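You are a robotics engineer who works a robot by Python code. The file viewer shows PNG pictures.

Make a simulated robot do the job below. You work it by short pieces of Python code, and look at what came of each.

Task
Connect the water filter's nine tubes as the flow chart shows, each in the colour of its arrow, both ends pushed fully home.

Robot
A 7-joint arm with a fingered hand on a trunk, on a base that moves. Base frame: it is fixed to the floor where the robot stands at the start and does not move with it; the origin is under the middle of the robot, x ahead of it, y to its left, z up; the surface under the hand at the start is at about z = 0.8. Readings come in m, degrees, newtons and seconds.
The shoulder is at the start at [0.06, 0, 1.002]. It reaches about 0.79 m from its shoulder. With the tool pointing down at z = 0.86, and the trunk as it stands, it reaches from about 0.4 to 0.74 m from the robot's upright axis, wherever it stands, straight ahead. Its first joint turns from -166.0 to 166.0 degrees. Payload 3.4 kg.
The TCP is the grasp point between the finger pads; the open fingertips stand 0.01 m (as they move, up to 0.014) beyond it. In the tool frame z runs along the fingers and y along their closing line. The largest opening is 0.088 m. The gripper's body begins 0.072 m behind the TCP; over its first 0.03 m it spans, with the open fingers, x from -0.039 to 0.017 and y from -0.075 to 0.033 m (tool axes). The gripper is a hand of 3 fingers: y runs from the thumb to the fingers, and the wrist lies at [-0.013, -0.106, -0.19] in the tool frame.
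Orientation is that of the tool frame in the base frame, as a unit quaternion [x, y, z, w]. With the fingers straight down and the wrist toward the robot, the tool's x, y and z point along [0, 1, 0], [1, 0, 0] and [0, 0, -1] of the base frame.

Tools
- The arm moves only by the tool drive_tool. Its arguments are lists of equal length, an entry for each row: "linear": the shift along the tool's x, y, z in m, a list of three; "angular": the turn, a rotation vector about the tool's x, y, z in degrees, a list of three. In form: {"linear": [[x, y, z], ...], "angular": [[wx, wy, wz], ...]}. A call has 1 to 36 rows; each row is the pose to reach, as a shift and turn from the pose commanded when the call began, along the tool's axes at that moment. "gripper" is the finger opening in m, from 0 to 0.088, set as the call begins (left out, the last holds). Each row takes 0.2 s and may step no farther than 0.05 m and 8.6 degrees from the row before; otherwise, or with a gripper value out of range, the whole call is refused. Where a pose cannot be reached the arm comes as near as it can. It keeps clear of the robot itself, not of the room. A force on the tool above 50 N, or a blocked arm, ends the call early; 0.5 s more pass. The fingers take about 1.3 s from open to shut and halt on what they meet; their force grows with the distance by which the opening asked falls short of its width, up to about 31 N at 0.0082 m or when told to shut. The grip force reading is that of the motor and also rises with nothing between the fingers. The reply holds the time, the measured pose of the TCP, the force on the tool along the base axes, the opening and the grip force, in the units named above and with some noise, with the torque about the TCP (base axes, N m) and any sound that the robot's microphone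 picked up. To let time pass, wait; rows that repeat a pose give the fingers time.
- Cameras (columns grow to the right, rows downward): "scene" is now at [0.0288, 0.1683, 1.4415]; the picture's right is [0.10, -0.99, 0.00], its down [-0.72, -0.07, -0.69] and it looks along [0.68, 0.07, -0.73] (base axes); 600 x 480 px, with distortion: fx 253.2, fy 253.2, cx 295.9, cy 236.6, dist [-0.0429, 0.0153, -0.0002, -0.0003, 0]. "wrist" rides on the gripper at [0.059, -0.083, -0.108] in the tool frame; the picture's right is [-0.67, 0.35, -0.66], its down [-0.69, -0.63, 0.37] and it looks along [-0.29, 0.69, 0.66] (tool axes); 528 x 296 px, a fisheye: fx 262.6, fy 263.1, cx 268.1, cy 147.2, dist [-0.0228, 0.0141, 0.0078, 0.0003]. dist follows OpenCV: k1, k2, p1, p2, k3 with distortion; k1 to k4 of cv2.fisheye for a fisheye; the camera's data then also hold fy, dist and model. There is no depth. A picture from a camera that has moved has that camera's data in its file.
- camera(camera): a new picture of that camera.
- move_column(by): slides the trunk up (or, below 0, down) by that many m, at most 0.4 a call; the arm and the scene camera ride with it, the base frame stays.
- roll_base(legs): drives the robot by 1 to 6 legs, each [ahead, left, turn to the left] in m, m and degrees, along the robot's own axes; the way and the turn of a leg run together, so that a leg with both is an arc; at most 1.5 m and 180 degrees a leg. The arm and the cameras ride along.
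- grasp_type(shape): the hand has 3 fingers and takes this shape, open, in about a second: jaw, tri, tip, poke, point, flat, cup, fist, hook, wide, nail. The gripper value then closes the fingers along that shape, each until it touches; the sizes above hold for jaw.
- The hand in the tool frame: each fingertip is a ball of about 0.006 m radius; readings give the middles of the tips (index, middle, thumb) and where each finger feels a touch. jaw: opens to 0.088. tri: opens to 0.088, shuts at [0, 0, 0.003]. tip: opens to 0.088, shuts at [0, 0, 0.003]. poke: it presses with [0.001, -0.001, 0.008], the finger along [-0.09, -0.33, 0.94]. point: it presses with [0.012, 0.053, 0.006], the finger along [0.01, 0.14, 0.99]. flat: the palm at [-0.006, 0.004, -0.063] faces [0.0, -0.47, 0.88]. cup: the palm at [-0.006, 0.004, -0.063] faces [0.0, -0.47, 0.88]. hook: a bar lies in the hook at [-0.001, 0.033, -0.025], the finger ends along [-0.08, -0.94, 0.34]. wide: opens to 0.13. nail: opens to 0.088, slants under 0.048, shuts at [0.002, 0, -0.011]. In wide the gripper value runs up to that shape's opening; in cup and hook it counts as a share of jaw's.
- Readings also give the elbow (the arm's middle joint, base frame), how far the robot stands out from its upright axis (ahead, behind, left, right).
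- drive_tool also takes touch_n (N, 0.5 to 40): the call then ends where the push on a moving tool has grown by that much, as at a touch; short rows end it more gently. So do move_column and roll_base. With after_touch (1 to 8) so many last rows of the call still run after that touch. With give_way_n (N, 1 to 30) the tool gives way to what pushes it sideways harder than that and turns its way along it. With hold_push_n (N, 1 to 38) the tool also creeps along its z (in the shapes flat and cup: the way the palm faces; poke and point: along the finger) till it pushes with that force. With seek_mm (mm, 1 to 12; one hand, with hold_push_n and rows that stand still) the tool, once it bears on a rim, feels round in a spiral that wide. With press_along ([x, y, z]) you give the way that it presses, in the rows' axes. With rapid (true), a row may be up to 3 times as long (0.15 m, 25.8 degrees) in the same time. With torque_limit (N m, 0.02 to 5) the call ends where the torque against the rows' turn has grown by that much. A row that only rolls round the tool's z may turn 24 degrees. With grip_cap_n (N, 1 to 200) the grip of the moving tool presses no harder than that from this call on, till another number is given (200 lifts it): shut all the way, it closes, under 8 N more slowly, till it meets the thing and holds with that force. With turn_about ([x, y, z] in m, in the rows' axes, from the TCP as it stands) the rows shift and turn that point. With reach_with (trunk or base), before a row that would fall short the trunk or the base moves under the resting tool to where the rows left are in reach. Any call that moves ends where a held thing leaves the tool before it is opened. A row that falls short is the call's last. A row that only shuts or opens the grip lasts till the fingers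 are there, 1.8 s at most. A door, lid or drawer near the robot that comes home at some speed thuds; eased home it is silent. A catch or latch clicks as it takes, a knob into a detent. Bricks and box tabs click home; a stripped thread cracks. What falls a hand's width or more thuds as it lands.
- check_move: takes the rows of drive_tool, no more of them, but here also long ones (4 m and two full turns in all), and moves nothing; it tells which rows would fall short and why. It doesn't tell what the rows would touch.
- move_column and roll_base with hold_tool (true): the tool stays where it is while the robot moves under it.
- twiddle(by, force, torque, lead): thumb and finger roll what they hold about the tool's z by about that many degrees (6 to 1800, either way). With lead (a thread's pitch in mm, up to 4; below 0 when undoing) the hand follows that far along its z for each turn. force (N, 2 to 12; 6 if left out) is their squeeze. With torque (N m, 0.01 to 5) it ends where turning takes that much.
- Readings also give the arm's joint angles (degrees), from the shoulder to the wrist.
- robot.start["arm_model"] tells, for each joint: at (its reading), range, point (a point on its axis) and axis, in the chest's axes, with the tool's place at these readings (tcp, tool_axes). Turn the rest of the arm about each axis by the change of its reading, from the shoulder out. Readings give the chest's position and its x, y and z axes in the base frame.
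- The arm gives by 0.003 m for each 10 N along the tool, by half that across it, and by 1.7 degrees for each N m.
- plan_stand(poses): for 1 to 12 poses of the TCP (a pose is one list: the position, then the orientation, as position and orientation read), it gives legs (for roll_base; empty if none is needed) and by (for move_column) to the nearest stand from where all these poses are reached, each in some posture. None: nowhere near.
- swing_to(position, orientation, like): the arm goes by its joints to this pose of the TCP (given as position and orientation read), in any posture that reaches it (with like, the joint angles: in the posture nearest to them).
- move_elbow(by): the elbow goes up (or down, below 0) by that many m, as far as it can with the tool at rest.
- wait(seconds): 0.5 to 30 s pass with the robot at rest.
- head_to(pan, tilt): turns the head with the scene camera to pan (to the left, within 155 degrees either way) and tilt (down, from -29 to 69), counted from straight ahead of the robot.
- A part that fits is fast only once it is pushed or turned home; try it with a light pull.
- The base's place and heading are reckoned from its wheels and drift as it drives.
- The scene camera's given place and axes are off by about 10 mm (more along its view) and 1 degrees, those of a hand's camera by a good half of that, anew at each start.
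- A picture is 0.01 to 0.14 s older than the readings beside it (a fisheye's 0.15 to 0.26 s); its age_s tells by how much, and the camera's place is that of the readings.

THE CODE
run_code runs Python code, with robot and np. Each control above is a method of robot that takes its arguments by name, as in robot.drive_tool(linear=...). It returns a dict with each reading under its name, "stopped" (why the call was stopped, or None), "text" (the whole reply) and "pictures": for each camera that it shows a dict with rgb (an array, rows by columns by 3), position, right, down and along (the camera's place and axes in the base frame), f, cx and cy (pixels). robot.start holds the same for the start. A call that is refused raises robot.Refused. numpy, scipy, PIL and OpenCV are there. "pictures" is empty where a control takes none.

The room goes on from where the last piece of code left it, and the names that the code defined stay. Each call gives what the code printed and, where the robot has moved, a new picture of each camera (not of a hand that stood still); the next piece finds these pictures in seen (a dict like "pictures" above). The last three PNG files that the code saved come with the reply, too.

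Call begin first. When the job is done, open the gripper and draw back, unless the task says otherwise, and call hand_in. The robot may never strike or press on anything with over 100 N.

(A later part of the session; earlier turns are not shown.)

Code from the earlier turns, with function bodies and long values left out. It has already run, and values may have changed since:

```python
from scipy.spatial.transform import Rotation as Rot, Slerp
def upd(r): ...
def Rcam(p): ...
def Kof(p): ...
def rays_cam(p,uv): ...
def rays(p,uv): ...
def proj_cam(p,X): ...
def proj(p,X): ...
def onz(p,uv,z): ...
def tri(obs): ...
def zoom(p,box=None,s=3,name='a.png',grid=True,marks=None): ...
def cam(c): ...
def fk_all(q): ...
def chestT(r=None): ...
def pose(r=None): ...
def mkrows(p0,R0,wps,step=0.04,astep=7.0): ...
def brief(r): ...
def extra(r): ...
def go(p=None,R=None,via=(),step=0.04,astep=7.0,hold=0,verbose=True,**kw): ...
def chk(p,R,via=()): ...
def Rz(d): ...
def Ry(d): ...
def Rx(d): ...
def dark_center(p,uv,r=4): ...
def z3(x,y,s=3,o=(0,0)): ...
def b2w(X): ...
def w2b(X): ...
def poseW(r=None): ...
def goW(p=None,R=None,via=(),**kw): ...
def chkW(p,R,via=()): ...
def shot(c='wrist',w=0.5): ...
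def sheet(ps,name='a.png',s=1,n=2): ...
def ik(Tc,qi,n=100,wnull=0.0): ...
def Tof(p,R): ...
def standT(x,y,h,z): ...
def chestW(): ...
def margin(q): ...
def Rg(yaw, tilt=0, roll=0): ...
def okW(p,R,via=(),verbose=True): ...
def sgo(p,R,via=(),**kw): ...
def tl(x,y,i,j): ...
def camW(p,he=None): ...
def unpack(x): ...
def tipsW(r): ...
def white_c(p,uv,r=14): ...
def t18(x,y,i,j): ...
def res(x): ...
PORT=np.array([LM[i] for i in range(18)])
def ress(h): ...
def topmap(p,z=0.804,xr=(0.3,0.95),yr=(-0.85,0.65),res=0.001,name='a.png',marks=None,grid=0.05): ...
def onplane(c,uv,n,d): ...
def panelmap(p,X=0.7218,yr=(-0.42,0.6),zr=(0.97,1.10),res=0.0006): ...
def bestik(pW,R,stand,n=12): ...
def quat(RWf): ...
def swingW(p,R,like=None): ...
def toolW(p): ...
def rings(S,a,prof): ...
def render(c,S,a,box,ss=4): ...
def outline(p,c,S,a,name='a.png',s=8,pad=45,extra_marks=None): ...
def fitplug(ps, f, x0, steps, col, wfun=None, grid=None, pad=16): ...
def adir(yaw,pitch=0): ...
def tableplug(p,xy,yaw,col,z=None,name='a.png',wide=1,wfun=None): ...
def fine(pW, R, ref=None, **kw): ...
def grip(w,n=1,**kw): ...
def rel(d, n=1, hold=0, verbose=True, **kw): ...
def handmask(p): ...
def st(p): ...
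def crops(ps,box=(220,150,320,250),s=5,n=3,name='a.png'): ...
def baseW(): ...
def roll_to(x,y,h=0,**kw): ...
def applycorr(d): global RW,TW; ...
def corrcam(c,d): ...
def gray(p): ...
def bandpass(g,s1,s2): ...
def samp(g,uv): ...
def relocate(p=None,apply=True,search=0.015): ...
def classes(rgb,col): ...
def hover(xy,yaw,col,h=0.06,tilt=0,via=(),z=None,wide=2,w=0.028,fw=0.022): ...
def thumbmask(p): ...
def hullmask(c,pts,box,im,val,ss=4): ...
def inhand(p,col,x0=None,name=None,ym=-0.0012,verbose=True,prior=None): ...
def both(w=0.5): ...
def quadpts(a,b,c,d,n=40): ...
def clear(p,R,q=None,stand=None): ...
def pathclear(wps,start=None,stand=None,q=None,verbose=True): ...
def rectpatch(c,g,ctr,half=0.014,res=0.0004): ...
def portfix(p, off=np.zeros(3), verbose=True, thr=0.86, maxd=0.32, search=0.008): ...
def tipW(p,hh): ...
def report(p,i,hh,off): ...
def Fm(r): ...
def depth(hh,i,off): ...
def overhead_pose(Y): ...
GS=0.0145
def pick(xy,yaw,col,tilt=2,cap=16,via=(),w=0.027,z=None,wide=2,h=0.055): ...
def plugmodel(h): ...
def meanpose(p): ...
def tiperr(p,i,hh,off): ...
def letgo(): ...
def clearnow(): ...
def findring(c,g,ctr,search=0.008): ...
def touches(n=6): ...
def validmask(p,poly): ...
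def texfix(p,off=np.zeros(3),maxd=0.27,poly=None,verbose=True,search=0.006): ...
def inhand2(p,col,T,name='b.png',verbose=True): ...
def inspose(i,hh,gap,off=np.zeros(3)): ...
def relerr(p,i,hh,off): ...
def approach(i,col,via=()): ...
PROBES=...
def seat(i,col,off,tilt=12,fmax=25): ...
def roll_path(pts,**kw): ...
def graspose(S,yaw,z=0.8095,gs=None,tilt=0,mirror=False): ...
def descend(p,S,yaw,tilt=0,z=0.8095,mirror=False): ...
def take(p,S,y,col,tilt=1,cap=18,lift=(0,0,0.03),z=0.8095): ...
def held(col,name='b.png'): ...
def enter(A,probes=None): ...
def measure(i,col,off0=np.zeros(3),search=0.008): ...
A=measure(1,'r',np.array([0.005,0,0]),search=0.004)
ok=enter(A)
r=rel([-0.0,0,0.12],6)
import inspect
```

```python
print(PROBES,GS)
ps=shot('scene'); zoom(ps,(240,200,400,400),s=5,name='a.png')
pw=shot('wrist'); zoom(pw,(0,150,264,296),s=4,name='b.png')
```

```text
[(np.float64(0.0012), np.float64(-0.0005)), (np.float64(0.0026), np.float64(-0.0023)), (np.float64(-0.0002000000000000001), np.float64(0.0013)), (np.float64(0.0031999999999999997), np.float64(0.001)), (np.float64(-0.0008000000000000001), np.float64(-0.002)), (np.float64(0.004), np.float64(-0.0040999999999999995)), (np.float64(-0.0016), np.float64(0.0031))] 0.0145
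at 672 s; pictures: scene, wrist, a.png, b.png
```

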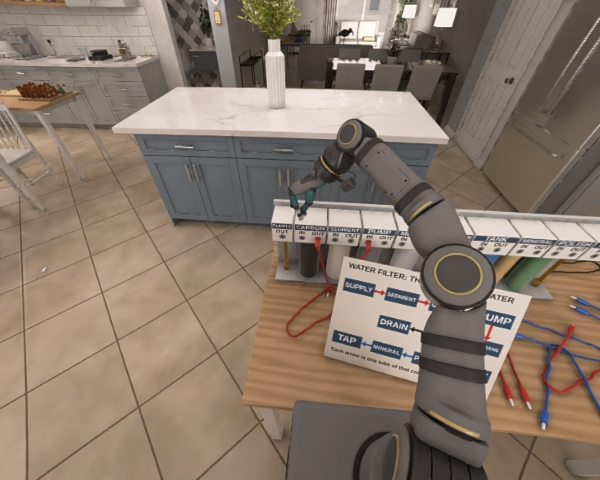

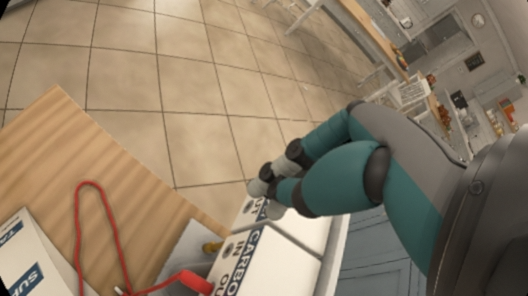

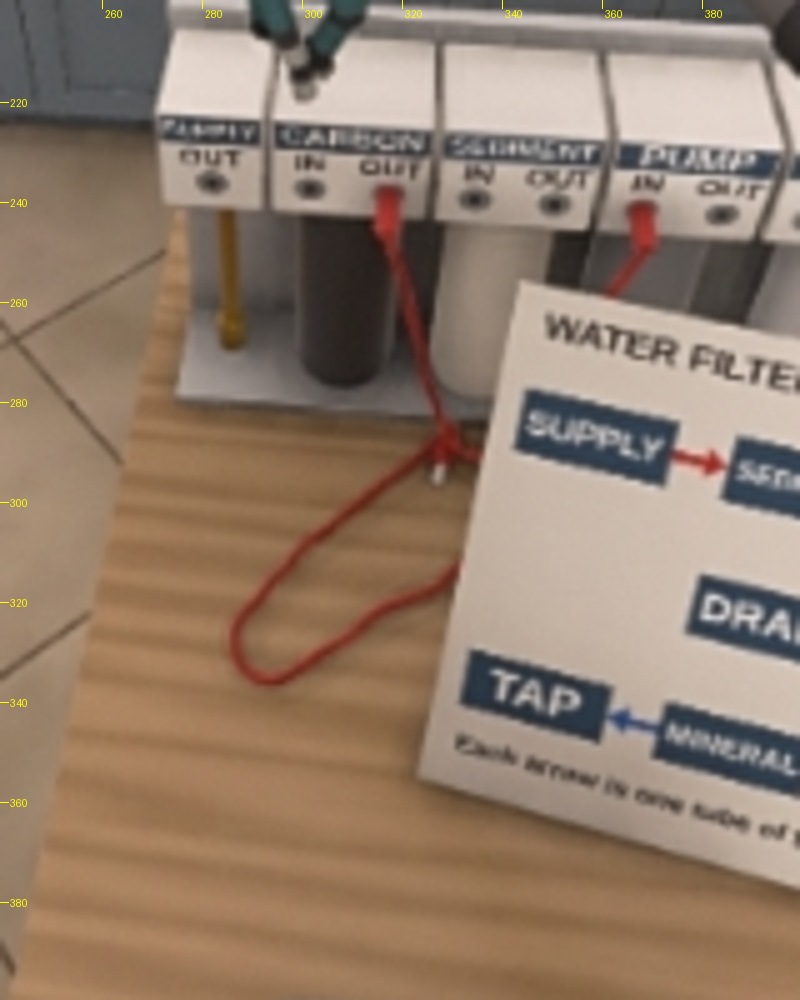

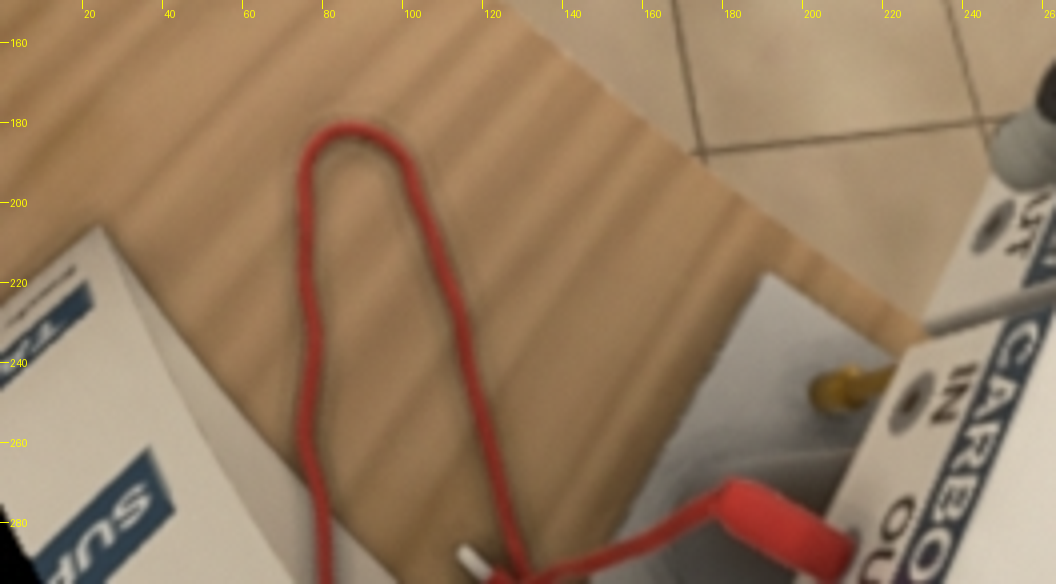

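```python
grip(0.027,2,grip_cap_n=18)
p1=np.array([0.66,0.40,1.16]); R1=Rg(-30,0)
pathclear([(p1,R1)])
r=sgo(p1,R1,hold=1)
pa=shot(); 
p2,R2=overhead_pose(0.43)
pathclear([(p2+[0,0,0.03],R2)])
r=sgo(p2+[0,0,0.03],R2,hold=1)
pb=shot()
zoom(pa,None,s=2,name='a.png'); zoom(pb,None,s=2,name='b.png')
```

```text
t=675.1 p=[0.4989 0.6751 1.1405] F=[0.7, -0.2, -0.1] w=0.0274 ff=0.0 q=[-161.2, -56.4, -101.3, 50.3, -25.0, 84.0, -51.9] stopped=None [[0.0071, 0.019, 0.003], [-0.0074, 0.0201, 0.0036], [-0.0007, -0.0198, 0.0023]] ['mean force: [-0.08, 0.09, -0.11]', "joints allow a turn about the tool's z of: [100.0, 0.0]"]
clear {'chart': (np.float64(0.092), 'tip', [0.66, 0.4, 1.16]), 'filter': (np.float64(0.068), 'tip', [0.68, 0.46, 1.15]), 'table': (np.float64(0.296), 'upper', [0.68, 0.46, 1.15])} ik err 0.000 margin 12 [-126.  -39.  -92.   84.  -19.   62.  -34.]
t=676.4 p=[0.5006 0.5934 1.1589] F=[-0.4, 0.7, 0.8] w=0.0274 ff=0.0 q=[-125.6, -37.9, -92.8, 84.4, -17.8, 61.0, -34.6] stopped=None err mm [-1.3 -0.9 -1.1] deg 0.2 ["joints allow a turn about the tool's z of: [120.0, -60.0]"]
clear {'chart': (np.float64(0.095), 'tip', [0.67, 0.4, 1.16]), 'filter': (np.float64(0.046), 'tip', [0.78, 0.38, 1.16]), 'table': (np.float64(0.314), 'upper', [0.78, 0.38, 1.16])} ik err 0.001 margin 0 [-164.  -35. -132.   63.  -42.   59.   30.]
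t=679.2 p=[0.6147 0.617  1.163 ] F=[-0.3, 0.4, 0.8] w=0.0274 ff=0.1 q=[-159.6, -37.2, -122.7, 62.4, -49.2, 62.1, 31.9] stopped=None err mm [-0.9 -0.4  5. ] deg 0.2 ["joints allow a turn about the tool's z of: [20.0, -60.0]"]
at 680 s; pictures: scene, wrist, a.png, b.png
```

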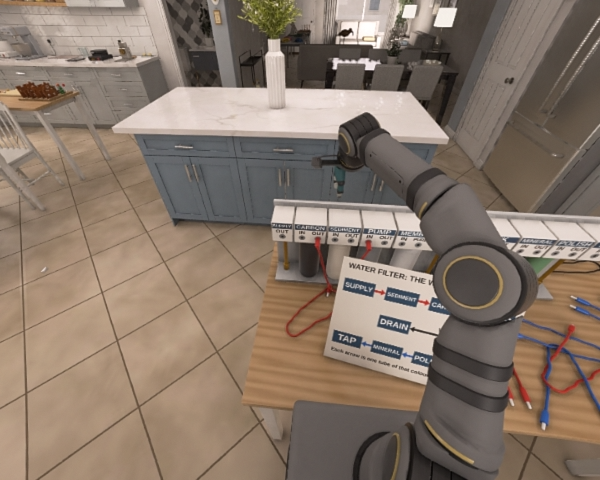

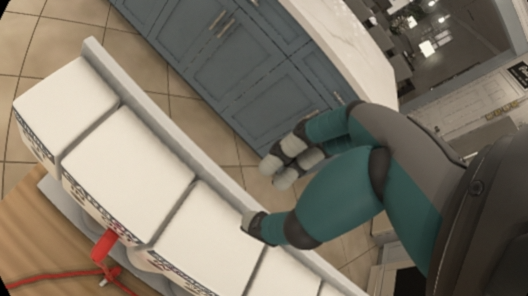

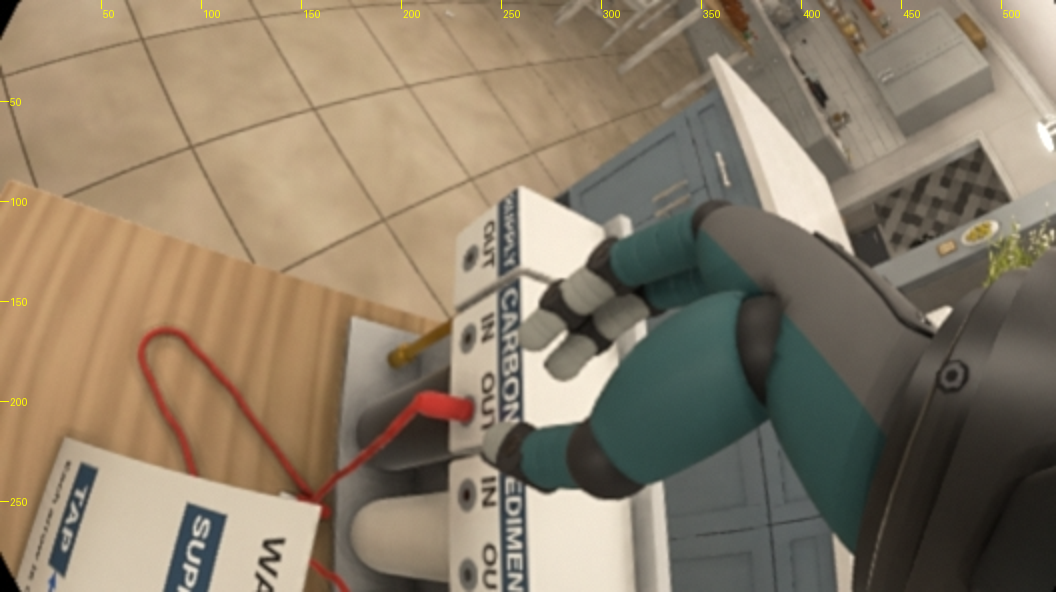

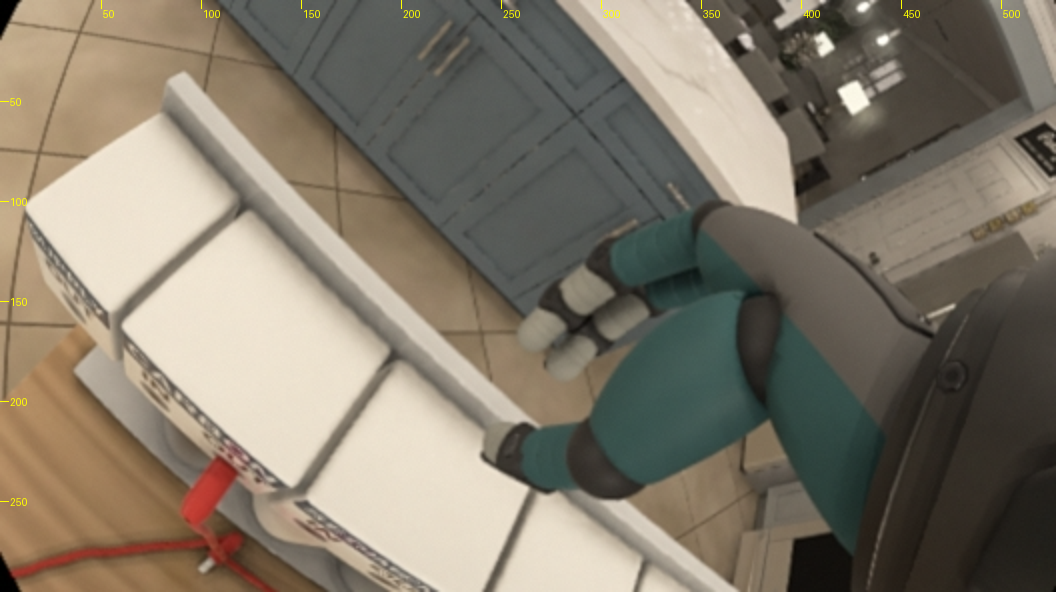

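```python
p1=np.array([0.66,0.43,1.17]); R1=Rg(-40,0)
p2=np.array([0.50,0.50,1.12]); p3=np.array([0.52,0.52,0.90])
pathclear([(p1,R1),(p2,R1),(p3,R1)])
r=sgo(p3,R1,via=[(p1,R1),(p2,R1)],hold=1)
pa=shot(); topmap(pa,z=0.803,xr=(0.4,0.75),yr=(0.3,0.65),res=0.0005,name='a.png')
ps=shot('scene'); topmap(ps,z=0.803,xr=(0.4,0.75),yr=(0.3,0.65),res=0.0005,name='b.png')
```

```text
clear {'chart': (np.float64(0.093), 'flange', [0.52, 0.52, 0.9]), 'filter': (np.float64(0.058), 'tip', [0.76, 0.39, 1.16]), 'table': (np.float64(0.106), 'thumb', [0.52, 0.52, 0.9])} ik err 0.070 margin 0 [-164.  -21. -139.  135.    3.   -6.  -26.]
t=684.8 p=[0.3273 0.6607 0.8957] F=[-0.5, -1.4, -0.1] w=0.0274 ff=0.0 q=[-143.6, -48.5, -106.7, 134.5, -112.1, 27.3, 70.6] stopped=None err mm [-3.3 -1.8 -4.3] deg 0.0 ["joints allow a turn about the tool's z of: [60.0, -10.0]"]
at 686 s; pictures: scene, wrist, a.png, b.png
```

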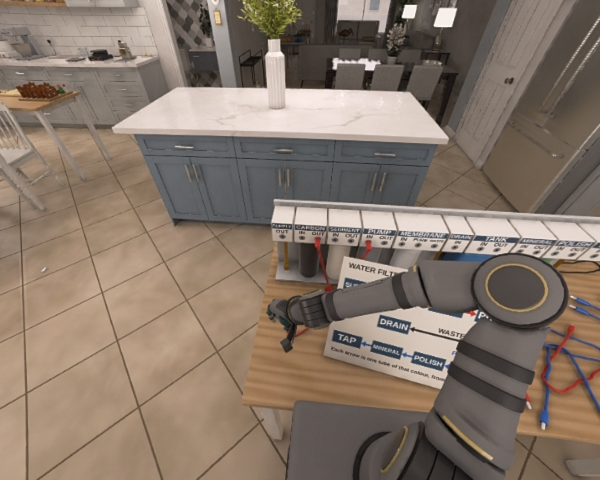

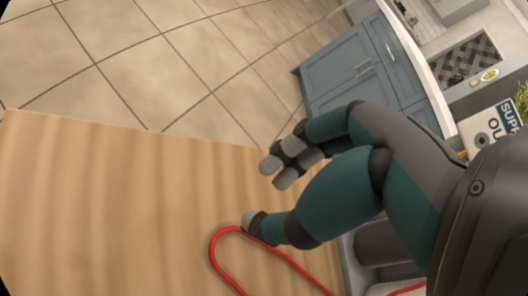

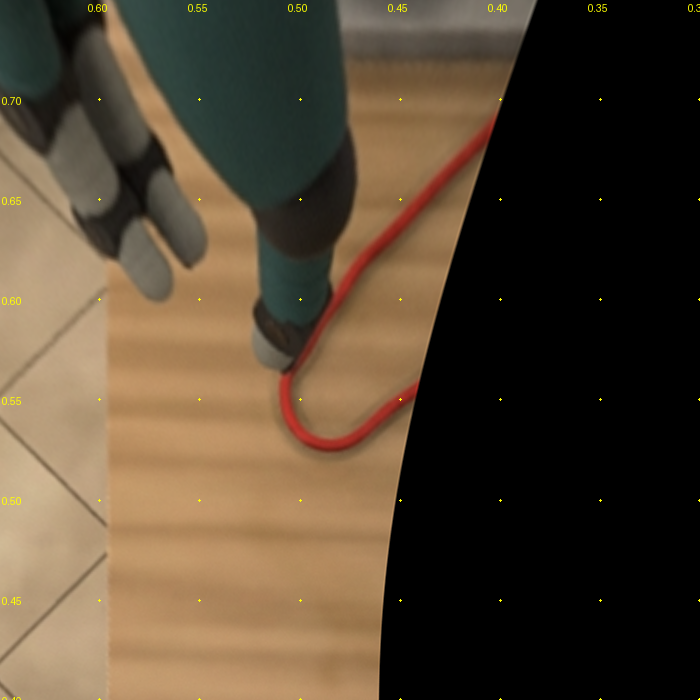

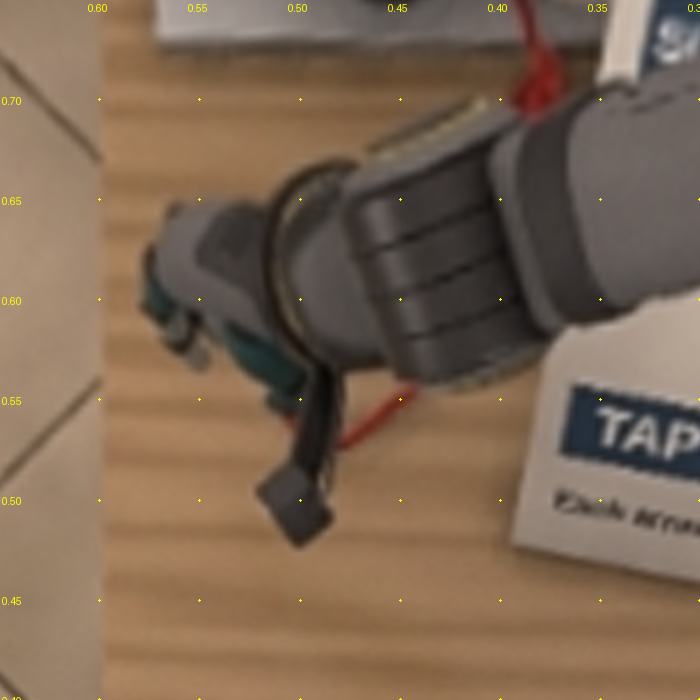

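```python
rel([0,0,0.06],3)
roll_to(0.03,0.30,0)
relocate()
R1=Rg(-28,0); p3=np.array([0.555,0.505,0.86])
pathclear([(p3,R1)])
r=sgo(p3,R1,hold=1,gripper=0.03)
pa=shot(); topmap(pa,z=0.803,xr=(0.45,0.7),yr=(0.38,0.62),res=0.0004,name='a.png')
```

```text
t=687.0 W=[0.5196 0.5236 0.9577] F=[ 0.9  0.  -0.1] w=0.0274 ff=0.1 []
base [0.0335 0.2992 0.1804] stopped None [] w 0.0274
relocate [-0.0032 -0.0012 -0.183 ] scores [0.97 0.98 0.97 0.98 0.98 0.96 0.95 0.96 0.94 0.9  0.95 0.96]
base [ 0.0292  0.2975 -0.0026]
clear {'chart': (np.float64(0.036), 'flange', [0.56, 0.5, 0.86]), 'filter': (np.float64(0.135), 'palm', [0.56, 0.5, 0.86]), 'table': (np.float64(0.066), 'thumb', [0.56, 0.5, 0.86])} ik err 0.000 margin 6 [-146.  -78. -109.   93.  -72.   34.  -11.]
t=690.8 p=[0.3671 0.662  0.8578] F=[0.2, -0.5, 1.2] w=0.0279 ff=0.0 q=[-146.9, -75.1, -111.6, 94.3, -68.5, 31.4, -11.4] stopped=None err mm [-2.  -1.  -2.2] deg 0.2 ["joints allow a turn about the tool's z of: [10.0, -50.0]"]
at 691 s; pictures: scene, wrist, a.png
```

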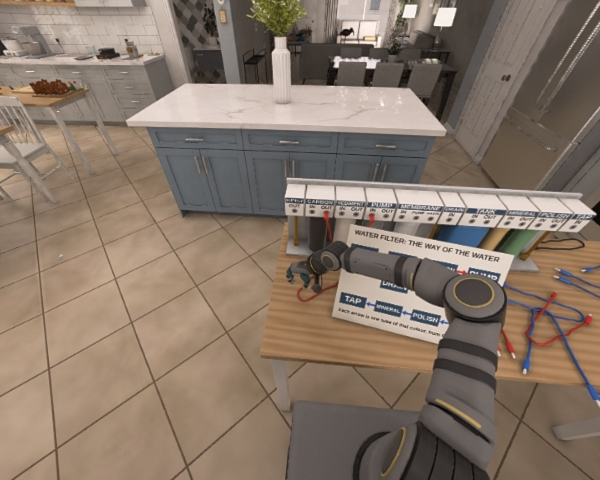

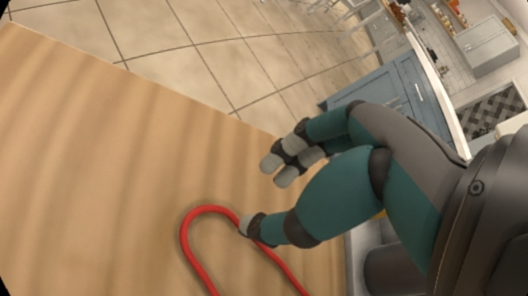

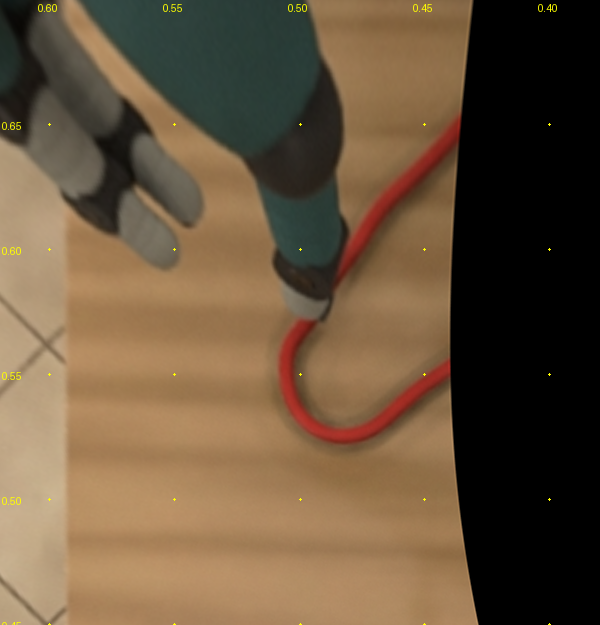

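```python
def pinchtube(xy,yaw,cap=8,w=0.024,tilt=0):
    R=Rg(yaw,tilt); p=np.array([xy[0],xy[1],0.8085])
    wv,me,_=pathclear([(p+[0,0,0.02],R),(p,R)])
    if wv['chart'][0]<0.008 or wv['filter'][0]<0.008: print('too near'); return None
    sgo(p+[0,0,0.016],R,gripper=w,hold=1,step=0.02,verbose=False)
    e=p-poseW()[0]
    r=rel([e[0],e[1],e[2]-0.006],6,touch_n=2.0)
    grip(0.0,3,grip_cap_n=cap,hold_push_n=2)
    r=rel([0,0,0.02],3)
    return r
r=pinchtube((0.560,0.504),-30)
```

```text
clear {'chart': (np.float64(0.013), 'wrist', [0.56, 0.5, 0.81]), 'filter': (np.float64(0.133), 'finger', [0.56, 0.5, 0.81]), 'table': (np.float64(0.014), 'thumb', [0.56, 0.5, 0.81])} ik err 0.000 margin 4 [-150.  -80. -117.   90.  -72.   26.  -10.]
t=694.1 W=[0.5609 0.5049 0.8097] F=[-0.  -0.1 -0.1] w=0.0251 ff=0.1 ["stopped in row 6: the force on the tool changed by as much as was asked; the commanded pose now lies on the row's line, as far along as the tool got"]
t=696.2 p=[0.3739 0.6647 0.8127] F=[-2.1, 0.2, 5.3] w=0.0001 ff=8.6 q=[-150.7, -78.8, -117.9, 89.7, -68.6, 26.0, -11.9] stopped=None [[0.0079, -0.0011, 0.0035], [-0.0085, 0.0035, 0.006], [0.0002, -0.0067, 0.004]] ['mean force: [-0.54, 1.05, 4.49]', "joints allow a turn about the tool's z of: [0.0, -40.0]"]
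t=697.6 W=[0.5617 0.506  0.829 ] F=[ 0.2 -0.3 -0.5] w=0.0001 ff=7.8 []
at 698 s; pictures: scene, wrist
```

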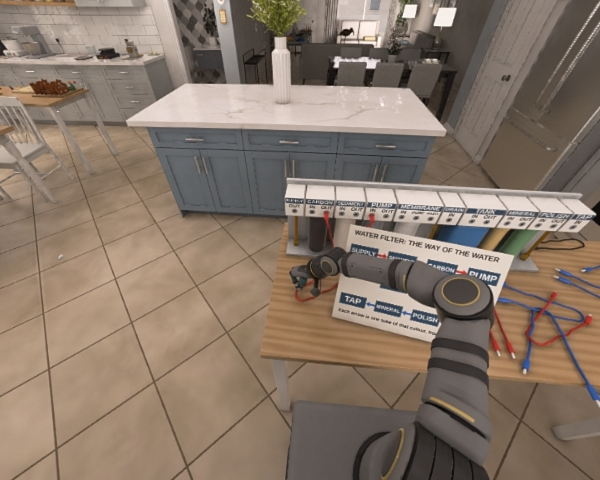

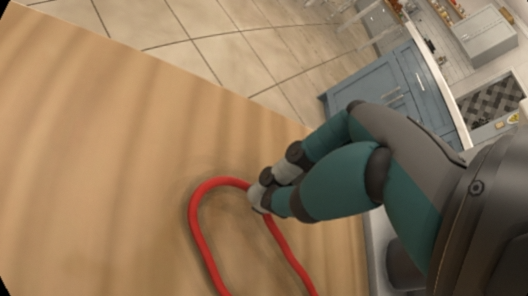

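```python
r=rel([-0.10,0.045,0.03],10,touch_n=3)
ps=shot('scene'); zoom(ps,(260,220,380,360),s=6,name='a.png')
```

```text
t=702.6 W=[0.459  0.5489 0.8581] F=[0.6 0.4 0.1] w=0.0001 ff=7.8 []
at 703 s; pictures: scene, wrist, a.png
```

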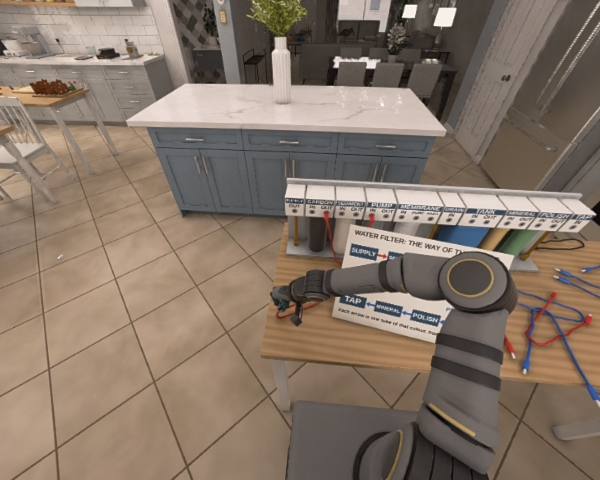

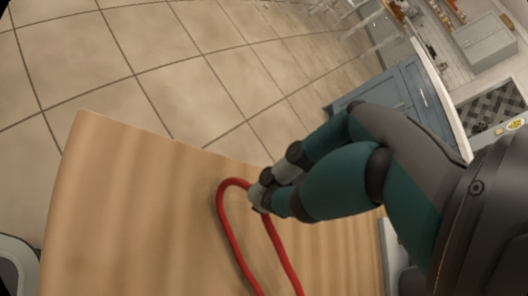

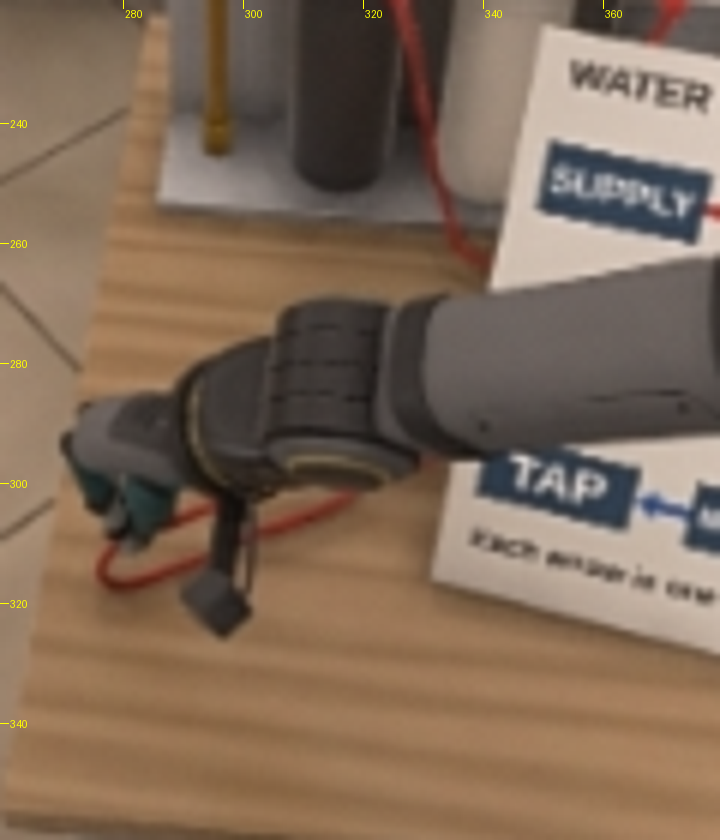

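```python
r=rel([-0.02,0.01,0.16],12,touch_n=3)
ps=shot('scene'); zoom(ps,(240,200,380,360),s=6,name='a.png')
```

```text
t=710.7 W=[0.4392 0.56   1.0194] F=[-0.3  0.9 -1.2] w=0.0001 ff=7.7 []
at 713 s; pictures: scene, wrist, a.png
```

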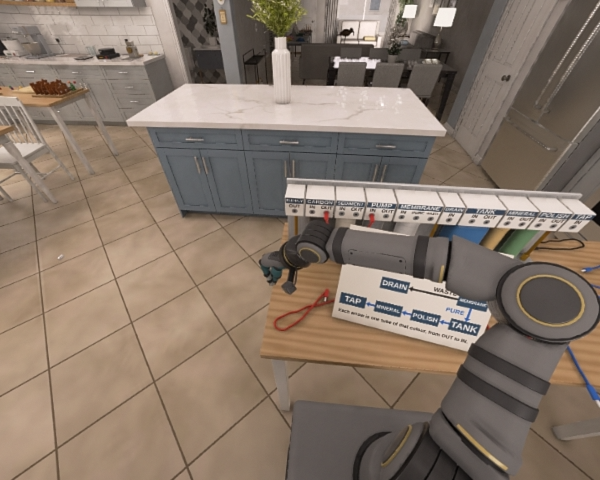

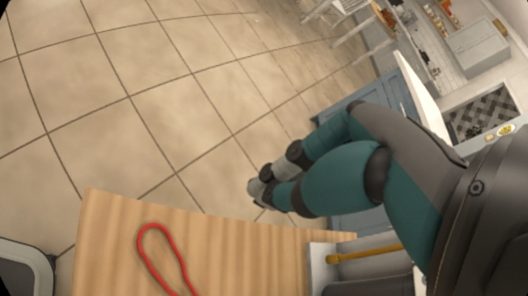

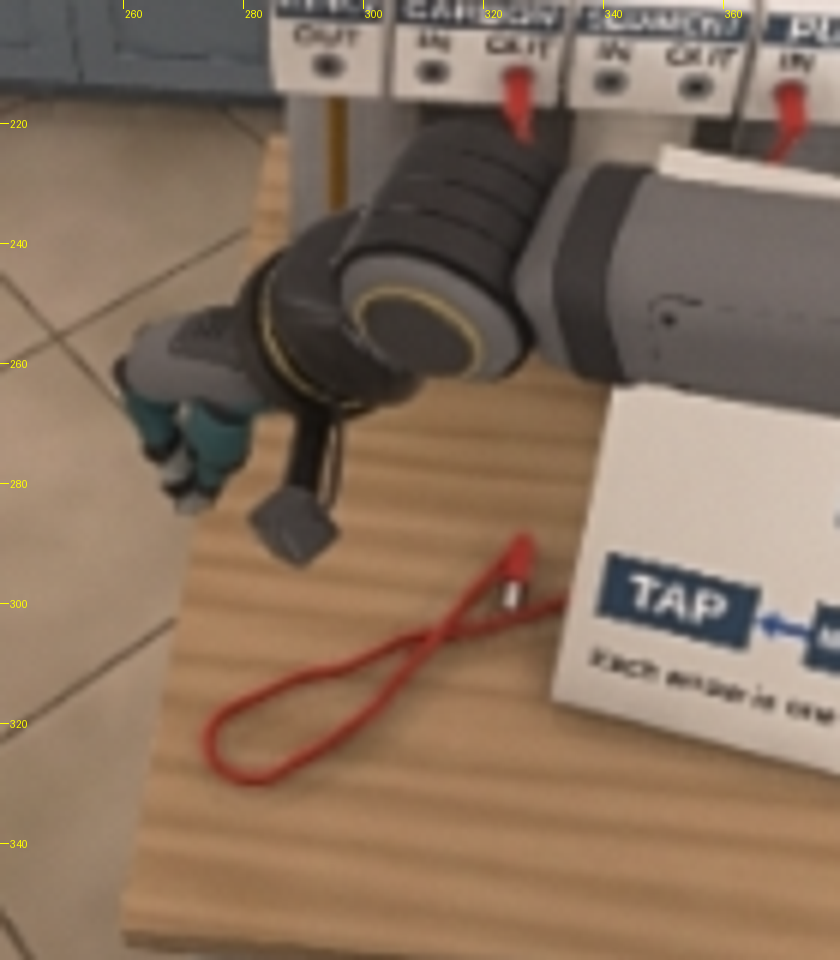

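```python
topmap(ps,z=0.806,xr=(0.35,0.7),yr=(0.3,0.65),res=0.0005,name='a.png')
S=onz(camW(ps),np.array([[325.3,296.0]]),0.806); print(S)
tip=onz(camW(ps),np.array([[324.4,300.6]]),0.806); print(tip)
for yaw in (-180,-190):
    gp,gR=graspose(S[0],yaw,tilt=1,gs=0.012); print(yaw,clear(gp,gR))
```

```text
[[0.5468 0.4124 0.806 ]]
[[0.5288 0.4152 0.806 ]]
-180 {'chart': (np.float64(0.007052912035480311), 'palm'), 'filter': (np.float64(0.08621548044606422), 'camera'), 'table': (np.float64(0.014997715427345857), 'thumb')}
-190 {'chart': (np.float64(0.006612566358829276), 'palm'), 'filter': (np.float64(0.07174171852021285), 'camera'), 'table': (np.float64(0.014997715427345857), 'thumb')}
at 713 s; pictures: a.png
```

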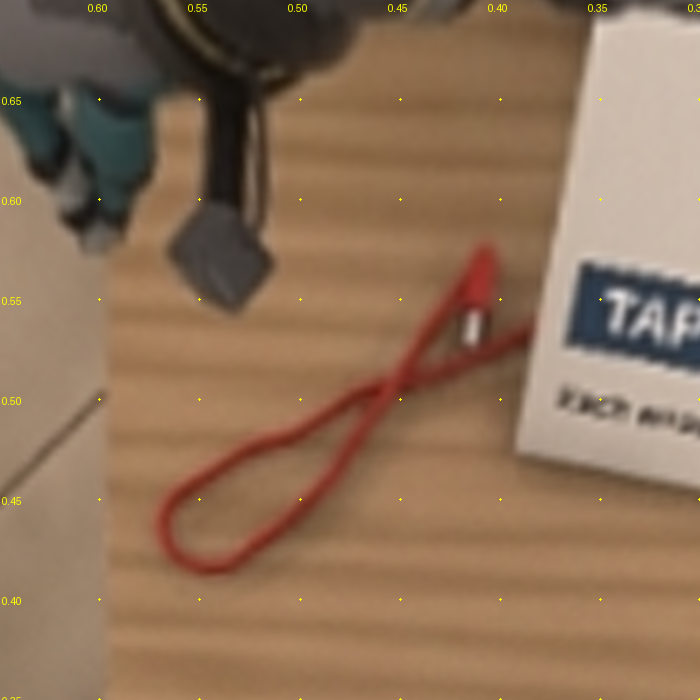

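```python
upd(robot.grasp_type(shape='tip'))
grip(0.0,2,grip_cap_n=10)
R1=Rg(-105,20); p1=np.array([0.50,0.52,1.03]); p2=np.array([0.572,0.41,0.87])
pathclear([(p1,R1),(p2,R1),(np.array([0.572,0.39,0.812]),R1)])
r=sgo(p2,R1,via=[(p1,R1)],hold=1)
pa=shot(); topmap(pa,z=0.806,xr=(0.48,0.66),yr=(0.34,0.52),res=0.0003,name='a.png',grid=0.02)
print(r['fingertips'])
```

```text
t=719.8 p=[0.2418 0.677  1.0193] F=[0.9, 0.4, -0.8] w=0.0000 ff=10.0 q=[-137.3, -50.9, -88.5, 115.5, -60.7, 38.8, 12.6] stopped=None [[0.0023, 0.0019, 0.0028], [-0.0074, -0.0026, -0.0434], [-0.0026, -0.0043, 0.0019]] ['mean force: [0.04, -0.08, -0.09]', "joints allow a turn about the tool's z of: [70.0, -80.0]"]
clear {'chart': (np.float64(0.015), 'palm', [0.57, 0.39, 0.81]), 'filter': (np.float64(0.108), 'finger', [0.57, 0.39, 0.81]), 'table': (np.float64(0.017), 'thumb', [0.57, 0.39, 0.81])} ik err 0.070 margin 0 [-156.  -84. -113.   94. -125.   83.   87.]
NOT OK [0.572 0.41  0.87 ] would fall short: row 4, 5 (row 4: joint 1 at its end (1 is at the shoulder); short by 0.011 m and 13.0 degrees; another posture of the arm reaches the last pose; with reach_with the robot looks for a place from which the rows are in reach)
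fingertips at the last pose, as now bent (base frame): [[0.42, 0.58, 0.867], [0.415, 0.588, 0.917], [0.413, 0.576, 0.869]]
Traceback (most recent call last):
  File "code100", line 5, in <module>
    r=sgo(p2,R1,via=[(p1,R1)],hold=1)
  File "code11", line 13, in sgo
    if not okW(p,R,via): raise RuntimeError('unreachable')
                         ^^^^^^^^^^^^^^^^^^^^^^^^^^^^^^^^^
RuntimeError: unreachable
at 721 s; pictures: scene, wrist
```

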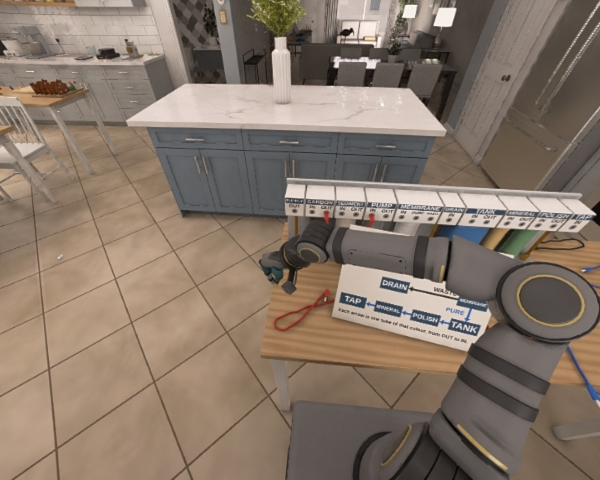

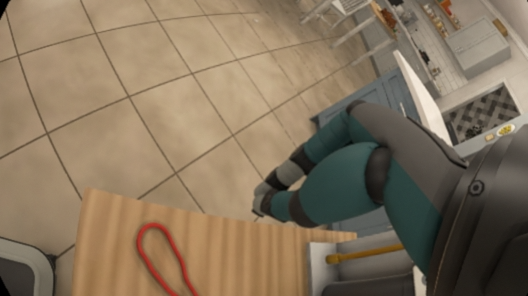

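```python
roll_to(0.03,0.52,0)
r=upd(robot.head_to(pan=-10,tilt=45))
p1=np.array([0.50,0.52,1.03]); p2=np.array([0.572,0.41,0.87])
pathclear([(p1,R1),(p2,R1),(np.array([0.572,0.39,0.812]),R1)])
r=sgo(p1,R1,hold=1)
relocate()
```

```text
base [0.0286 0.5197 0.1804] stopped None [] w 0.0
clear {'chart': (np.float64(0.015), 'palm', [0.57, 0.39, 0.81]), 'filter': (np.float64(0.108), 'finger', [0.57, 0.39, 0.81]), 'table': (np.float64(0.017), 'thumb', [0.57, 0.39, 0.81])} ik err 0.000 margin 7 [-139.  -58. -140.  103. -118.   44.   87.]
t=728.5 p=[0.31   0.6575 1.031 ] F=[1.3, -1.0, -0.5] w=0.0000 ff=10.4 q=[-122.5, -15.0, -103.3, 120.2, -68.4, 52.3, 67.5] stopped=None err mm [-2.2 -1.7  1. ] deg 0.4 ["joints allow a turn about the tool's z of: [80.0, -160.0]"]
relocate [-0.0005 -0.0026 -0.0966] scores [0.92 0.94 0.94 0.97 0.97 0.95 0.94 0.94 0.92 0.91 0.95 0.95]
base [0.0287 0.5169 0.0838]
at 730 s; pictures: scene, wrist
```

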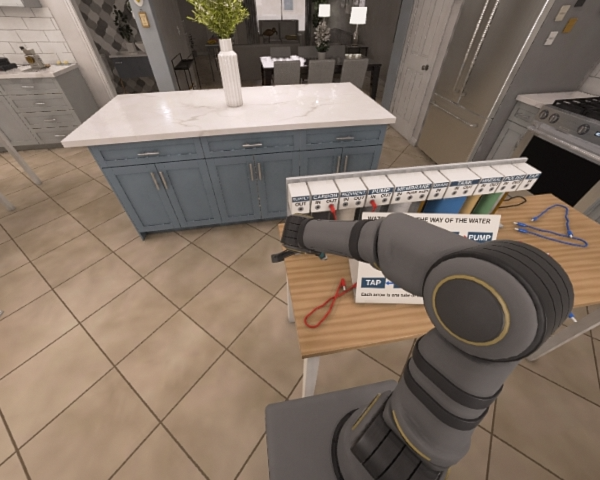

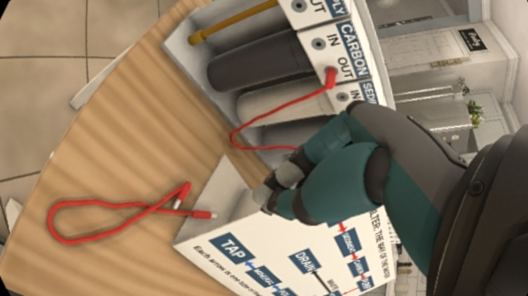

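```python
pa=shot(); topmap(pa,z=0.806,xr=(0.40,0.70),yr=(0.28,0.60),res=0.0005,name='b.png',grid=0.02)
r=sgo(p2,R1,hold=1)
pa=shot(); topmap(pa,z=0.806,xr=(0.48,0.66),yr=(0.32,0.52),res=0.0003,name='a.png',grid=0.02)
print(r['fingertips'])
```

```text
t=736.4 p=[0.4156 0.5832 0.8661] F=[-0.2, -0.2, -0.2] w=0.0000 ff=10.5 q=[-131.4, -56.3, -125.9, 106.6, -112.7, 52.9, 78.3] stopped=None err mm [ 0.8  1.1 -3.9] deg 0.4 ["joints allow a turn about the tool's z of: [100.0, -120.0]"]
[[0.0016, -0.0008, 0.0026], [-0.0074, -0.003, -0.0396], [-0.0058, -0.0016, 0.0004]]
at 738 s; pictures: scene, wrist, b.png, a.png
```

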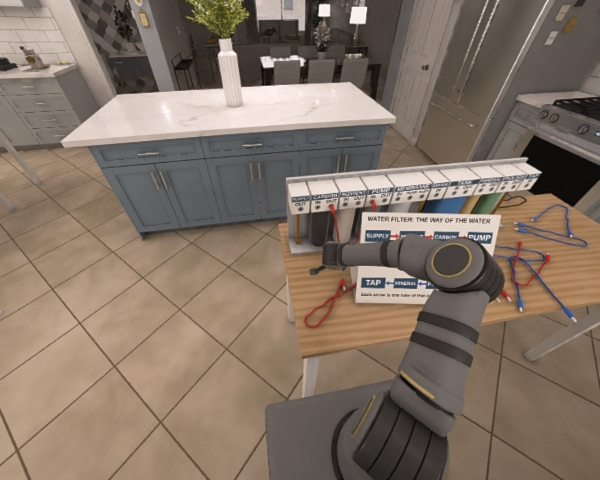

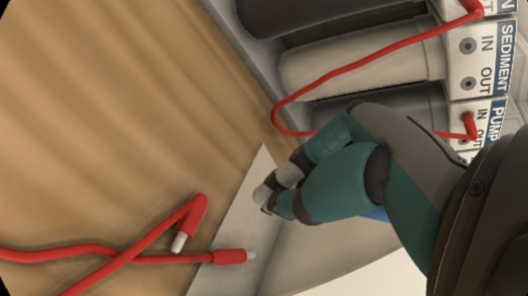

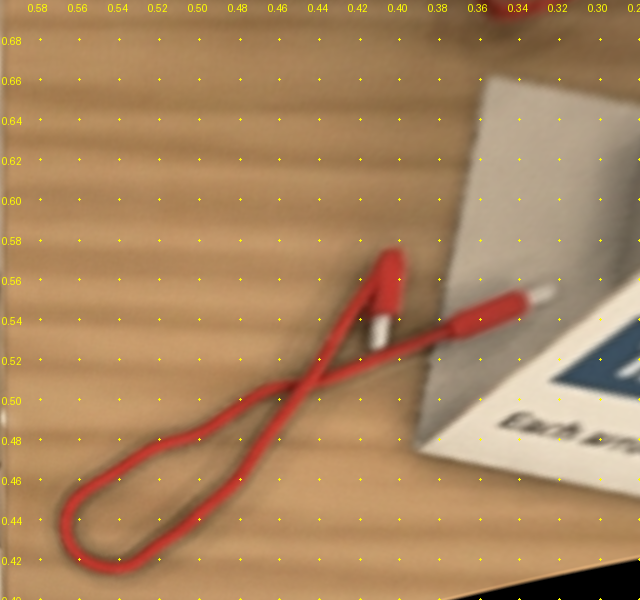

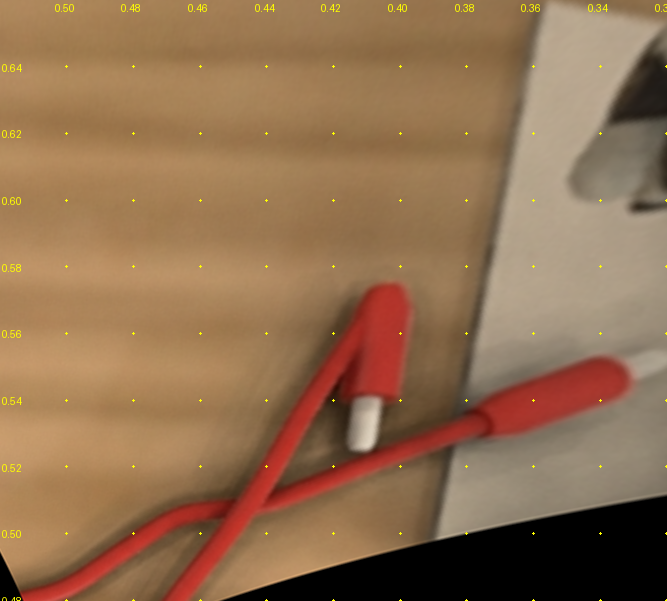

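```python
r=sgo(np.array([0.569,0.386,0.83]),R1,hold=1,step=0.02)
pa=shot(); print(toolW(pa)[0],poseW()[0])
e=np.array([0.569,0.386,0.8135])-toolW(pa)[0]
r=rel(e,5,touch_n=2.0)
pb=shot()
r=rel([0,0.015,-0.002],3,touch_n=3)
r=rel([0.002,0.055,0],8,touch_n=3)
pc=shot()
r=rel([0,-0.005,0.05],3)
pa=shot(); topmap(pa,z=0.806,xr=(0.44,0.66),yr=(0.34,0.56),res=0.0004,name='a.png',grid=0.02)
crops([pb,pc],box=(150,130,330,280),s=3,name='b.png')
```

```text
t=741.9 p=[0.4197 0.5591 0.8318] F=[-0.5, -0.7, 0.2] w=0.0000 ff=9.4 q=[-128.6, -63.3, -126.9, 104.7, -120.2, 53.0, 78.2] stopped=None err mm [-0.2  0.7  1.8] deg 0.5 ["joints allow a turn about the tool's z of: [100.0, -30.0]"]
[0.5694 0.3881 0.8326] [0.5692 0.3868 0.8319]
t=745.3 W=[0.5674 0.3854 0.8127] F=[-0.2  0.3  0.2] w=0.0000 ff=10.3 []
t=748.3 W=[0.5692 0.3979 0.8108] F=[0.3 0.4 0.1] w=0.0000 ff=10.0 []
t=751.3 W=[0.5709 0.4554 0.8105] F=[ 0.9 -1.7  0.6] w=0.0000 ff=10.5 []
t=754.4 W=[0.5683 0.4495 0.862 ] F=[0.3 0.2 0.3] w=0.0000 ff=9.6 []
at 756 s; pictures: scene, wrist, a.png, b.png
```

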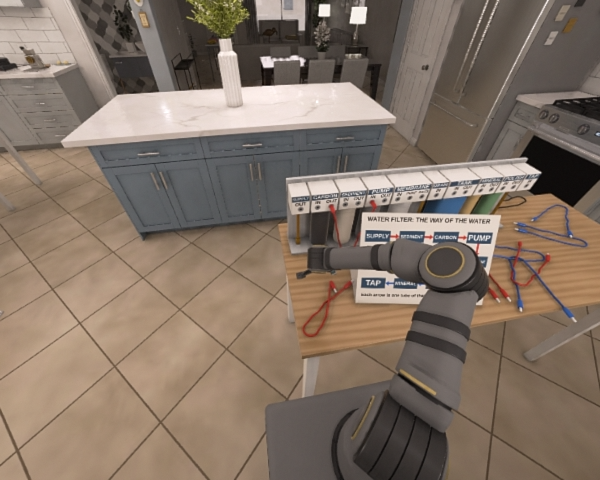

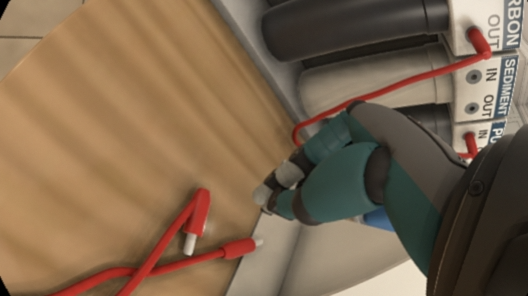

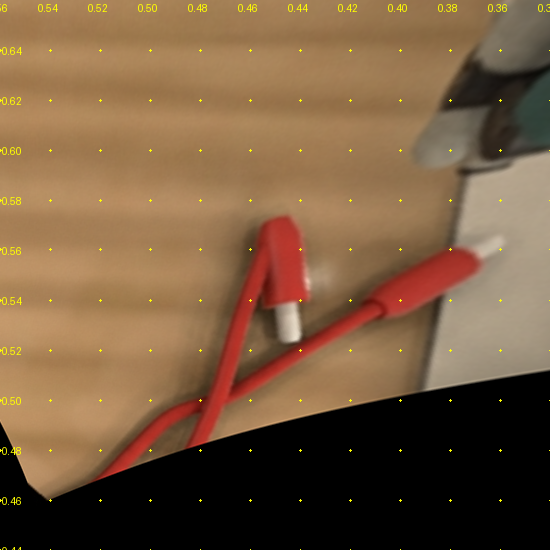

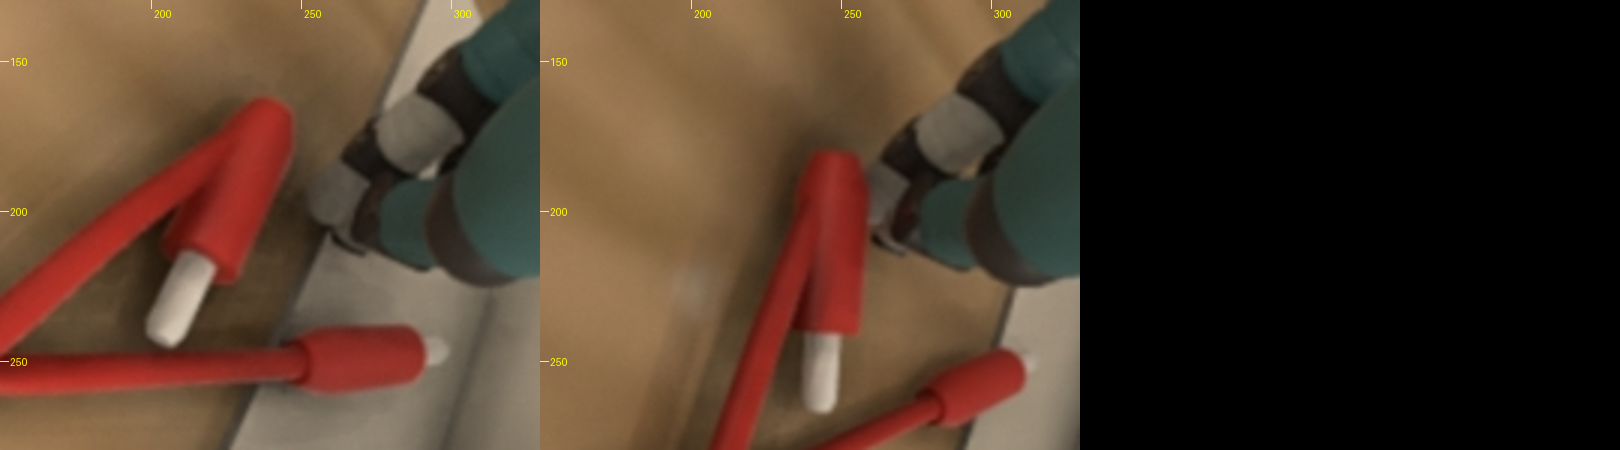

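```python
r=upd(robot.grasp_type(shape='poke')); print(r['fingertips'])
R1=Rg(-105,12)
tgt=np.array([0.528,0.4565,0.83])
pathclear([(tgt,R1),(tgt-[0,0,0.02],R1)])
r=sgo(tgt,R1,hold=1,step=0.02)
pa=shot(); topmap(pa,z=0.804,xr=(0.48,0.62),yr=(0.38,0.52),res=0.0003,name='a.png',grid=0.02)
pt,Rt=toolW(pa); print(pt+np.array(pa['r']['fingertips'])@Rt.T)
```

```text
[[0.002, 0.0032, 0.0023], [-0.0073, -0.0029, -0.0372], [0.0096, 0.0008, -0.0315]]
clear {'chart': (np.float64(0.056), 'palm', [0.53, 0.46, 0.81]), 'filter': (np.float64(0.138), 'finger', [0.55, 0.45, 0.85]), 'table': (np.float64(0.015), 'thumb', [0.53, 0.46, 0.81])} ik err 0.000 margin 18 [-127.  -66. -124.  117. -128.   57.   94.]
t=761.1 p=[0.3587 0.6135 0.8287] F=[0.7, 0.2, -0.7] w=0.0000 ff=0.0 q=[-125.7, -63.1, -121.8, 118.4, -125.7, 56.2, 92.7] stopped=None err mm [ 0.7  2.  -1.3] deg 0.6 ["joints allow a turn about the tool's z of: [120.0, -40.0]"]
[[0.5311 0.459  0.8241]
 [0.5267 0.4604 0.8684]
 [0.5301 0.4711 0.8613]]
at 762 s; pictures: scene, wrist, a.png
```

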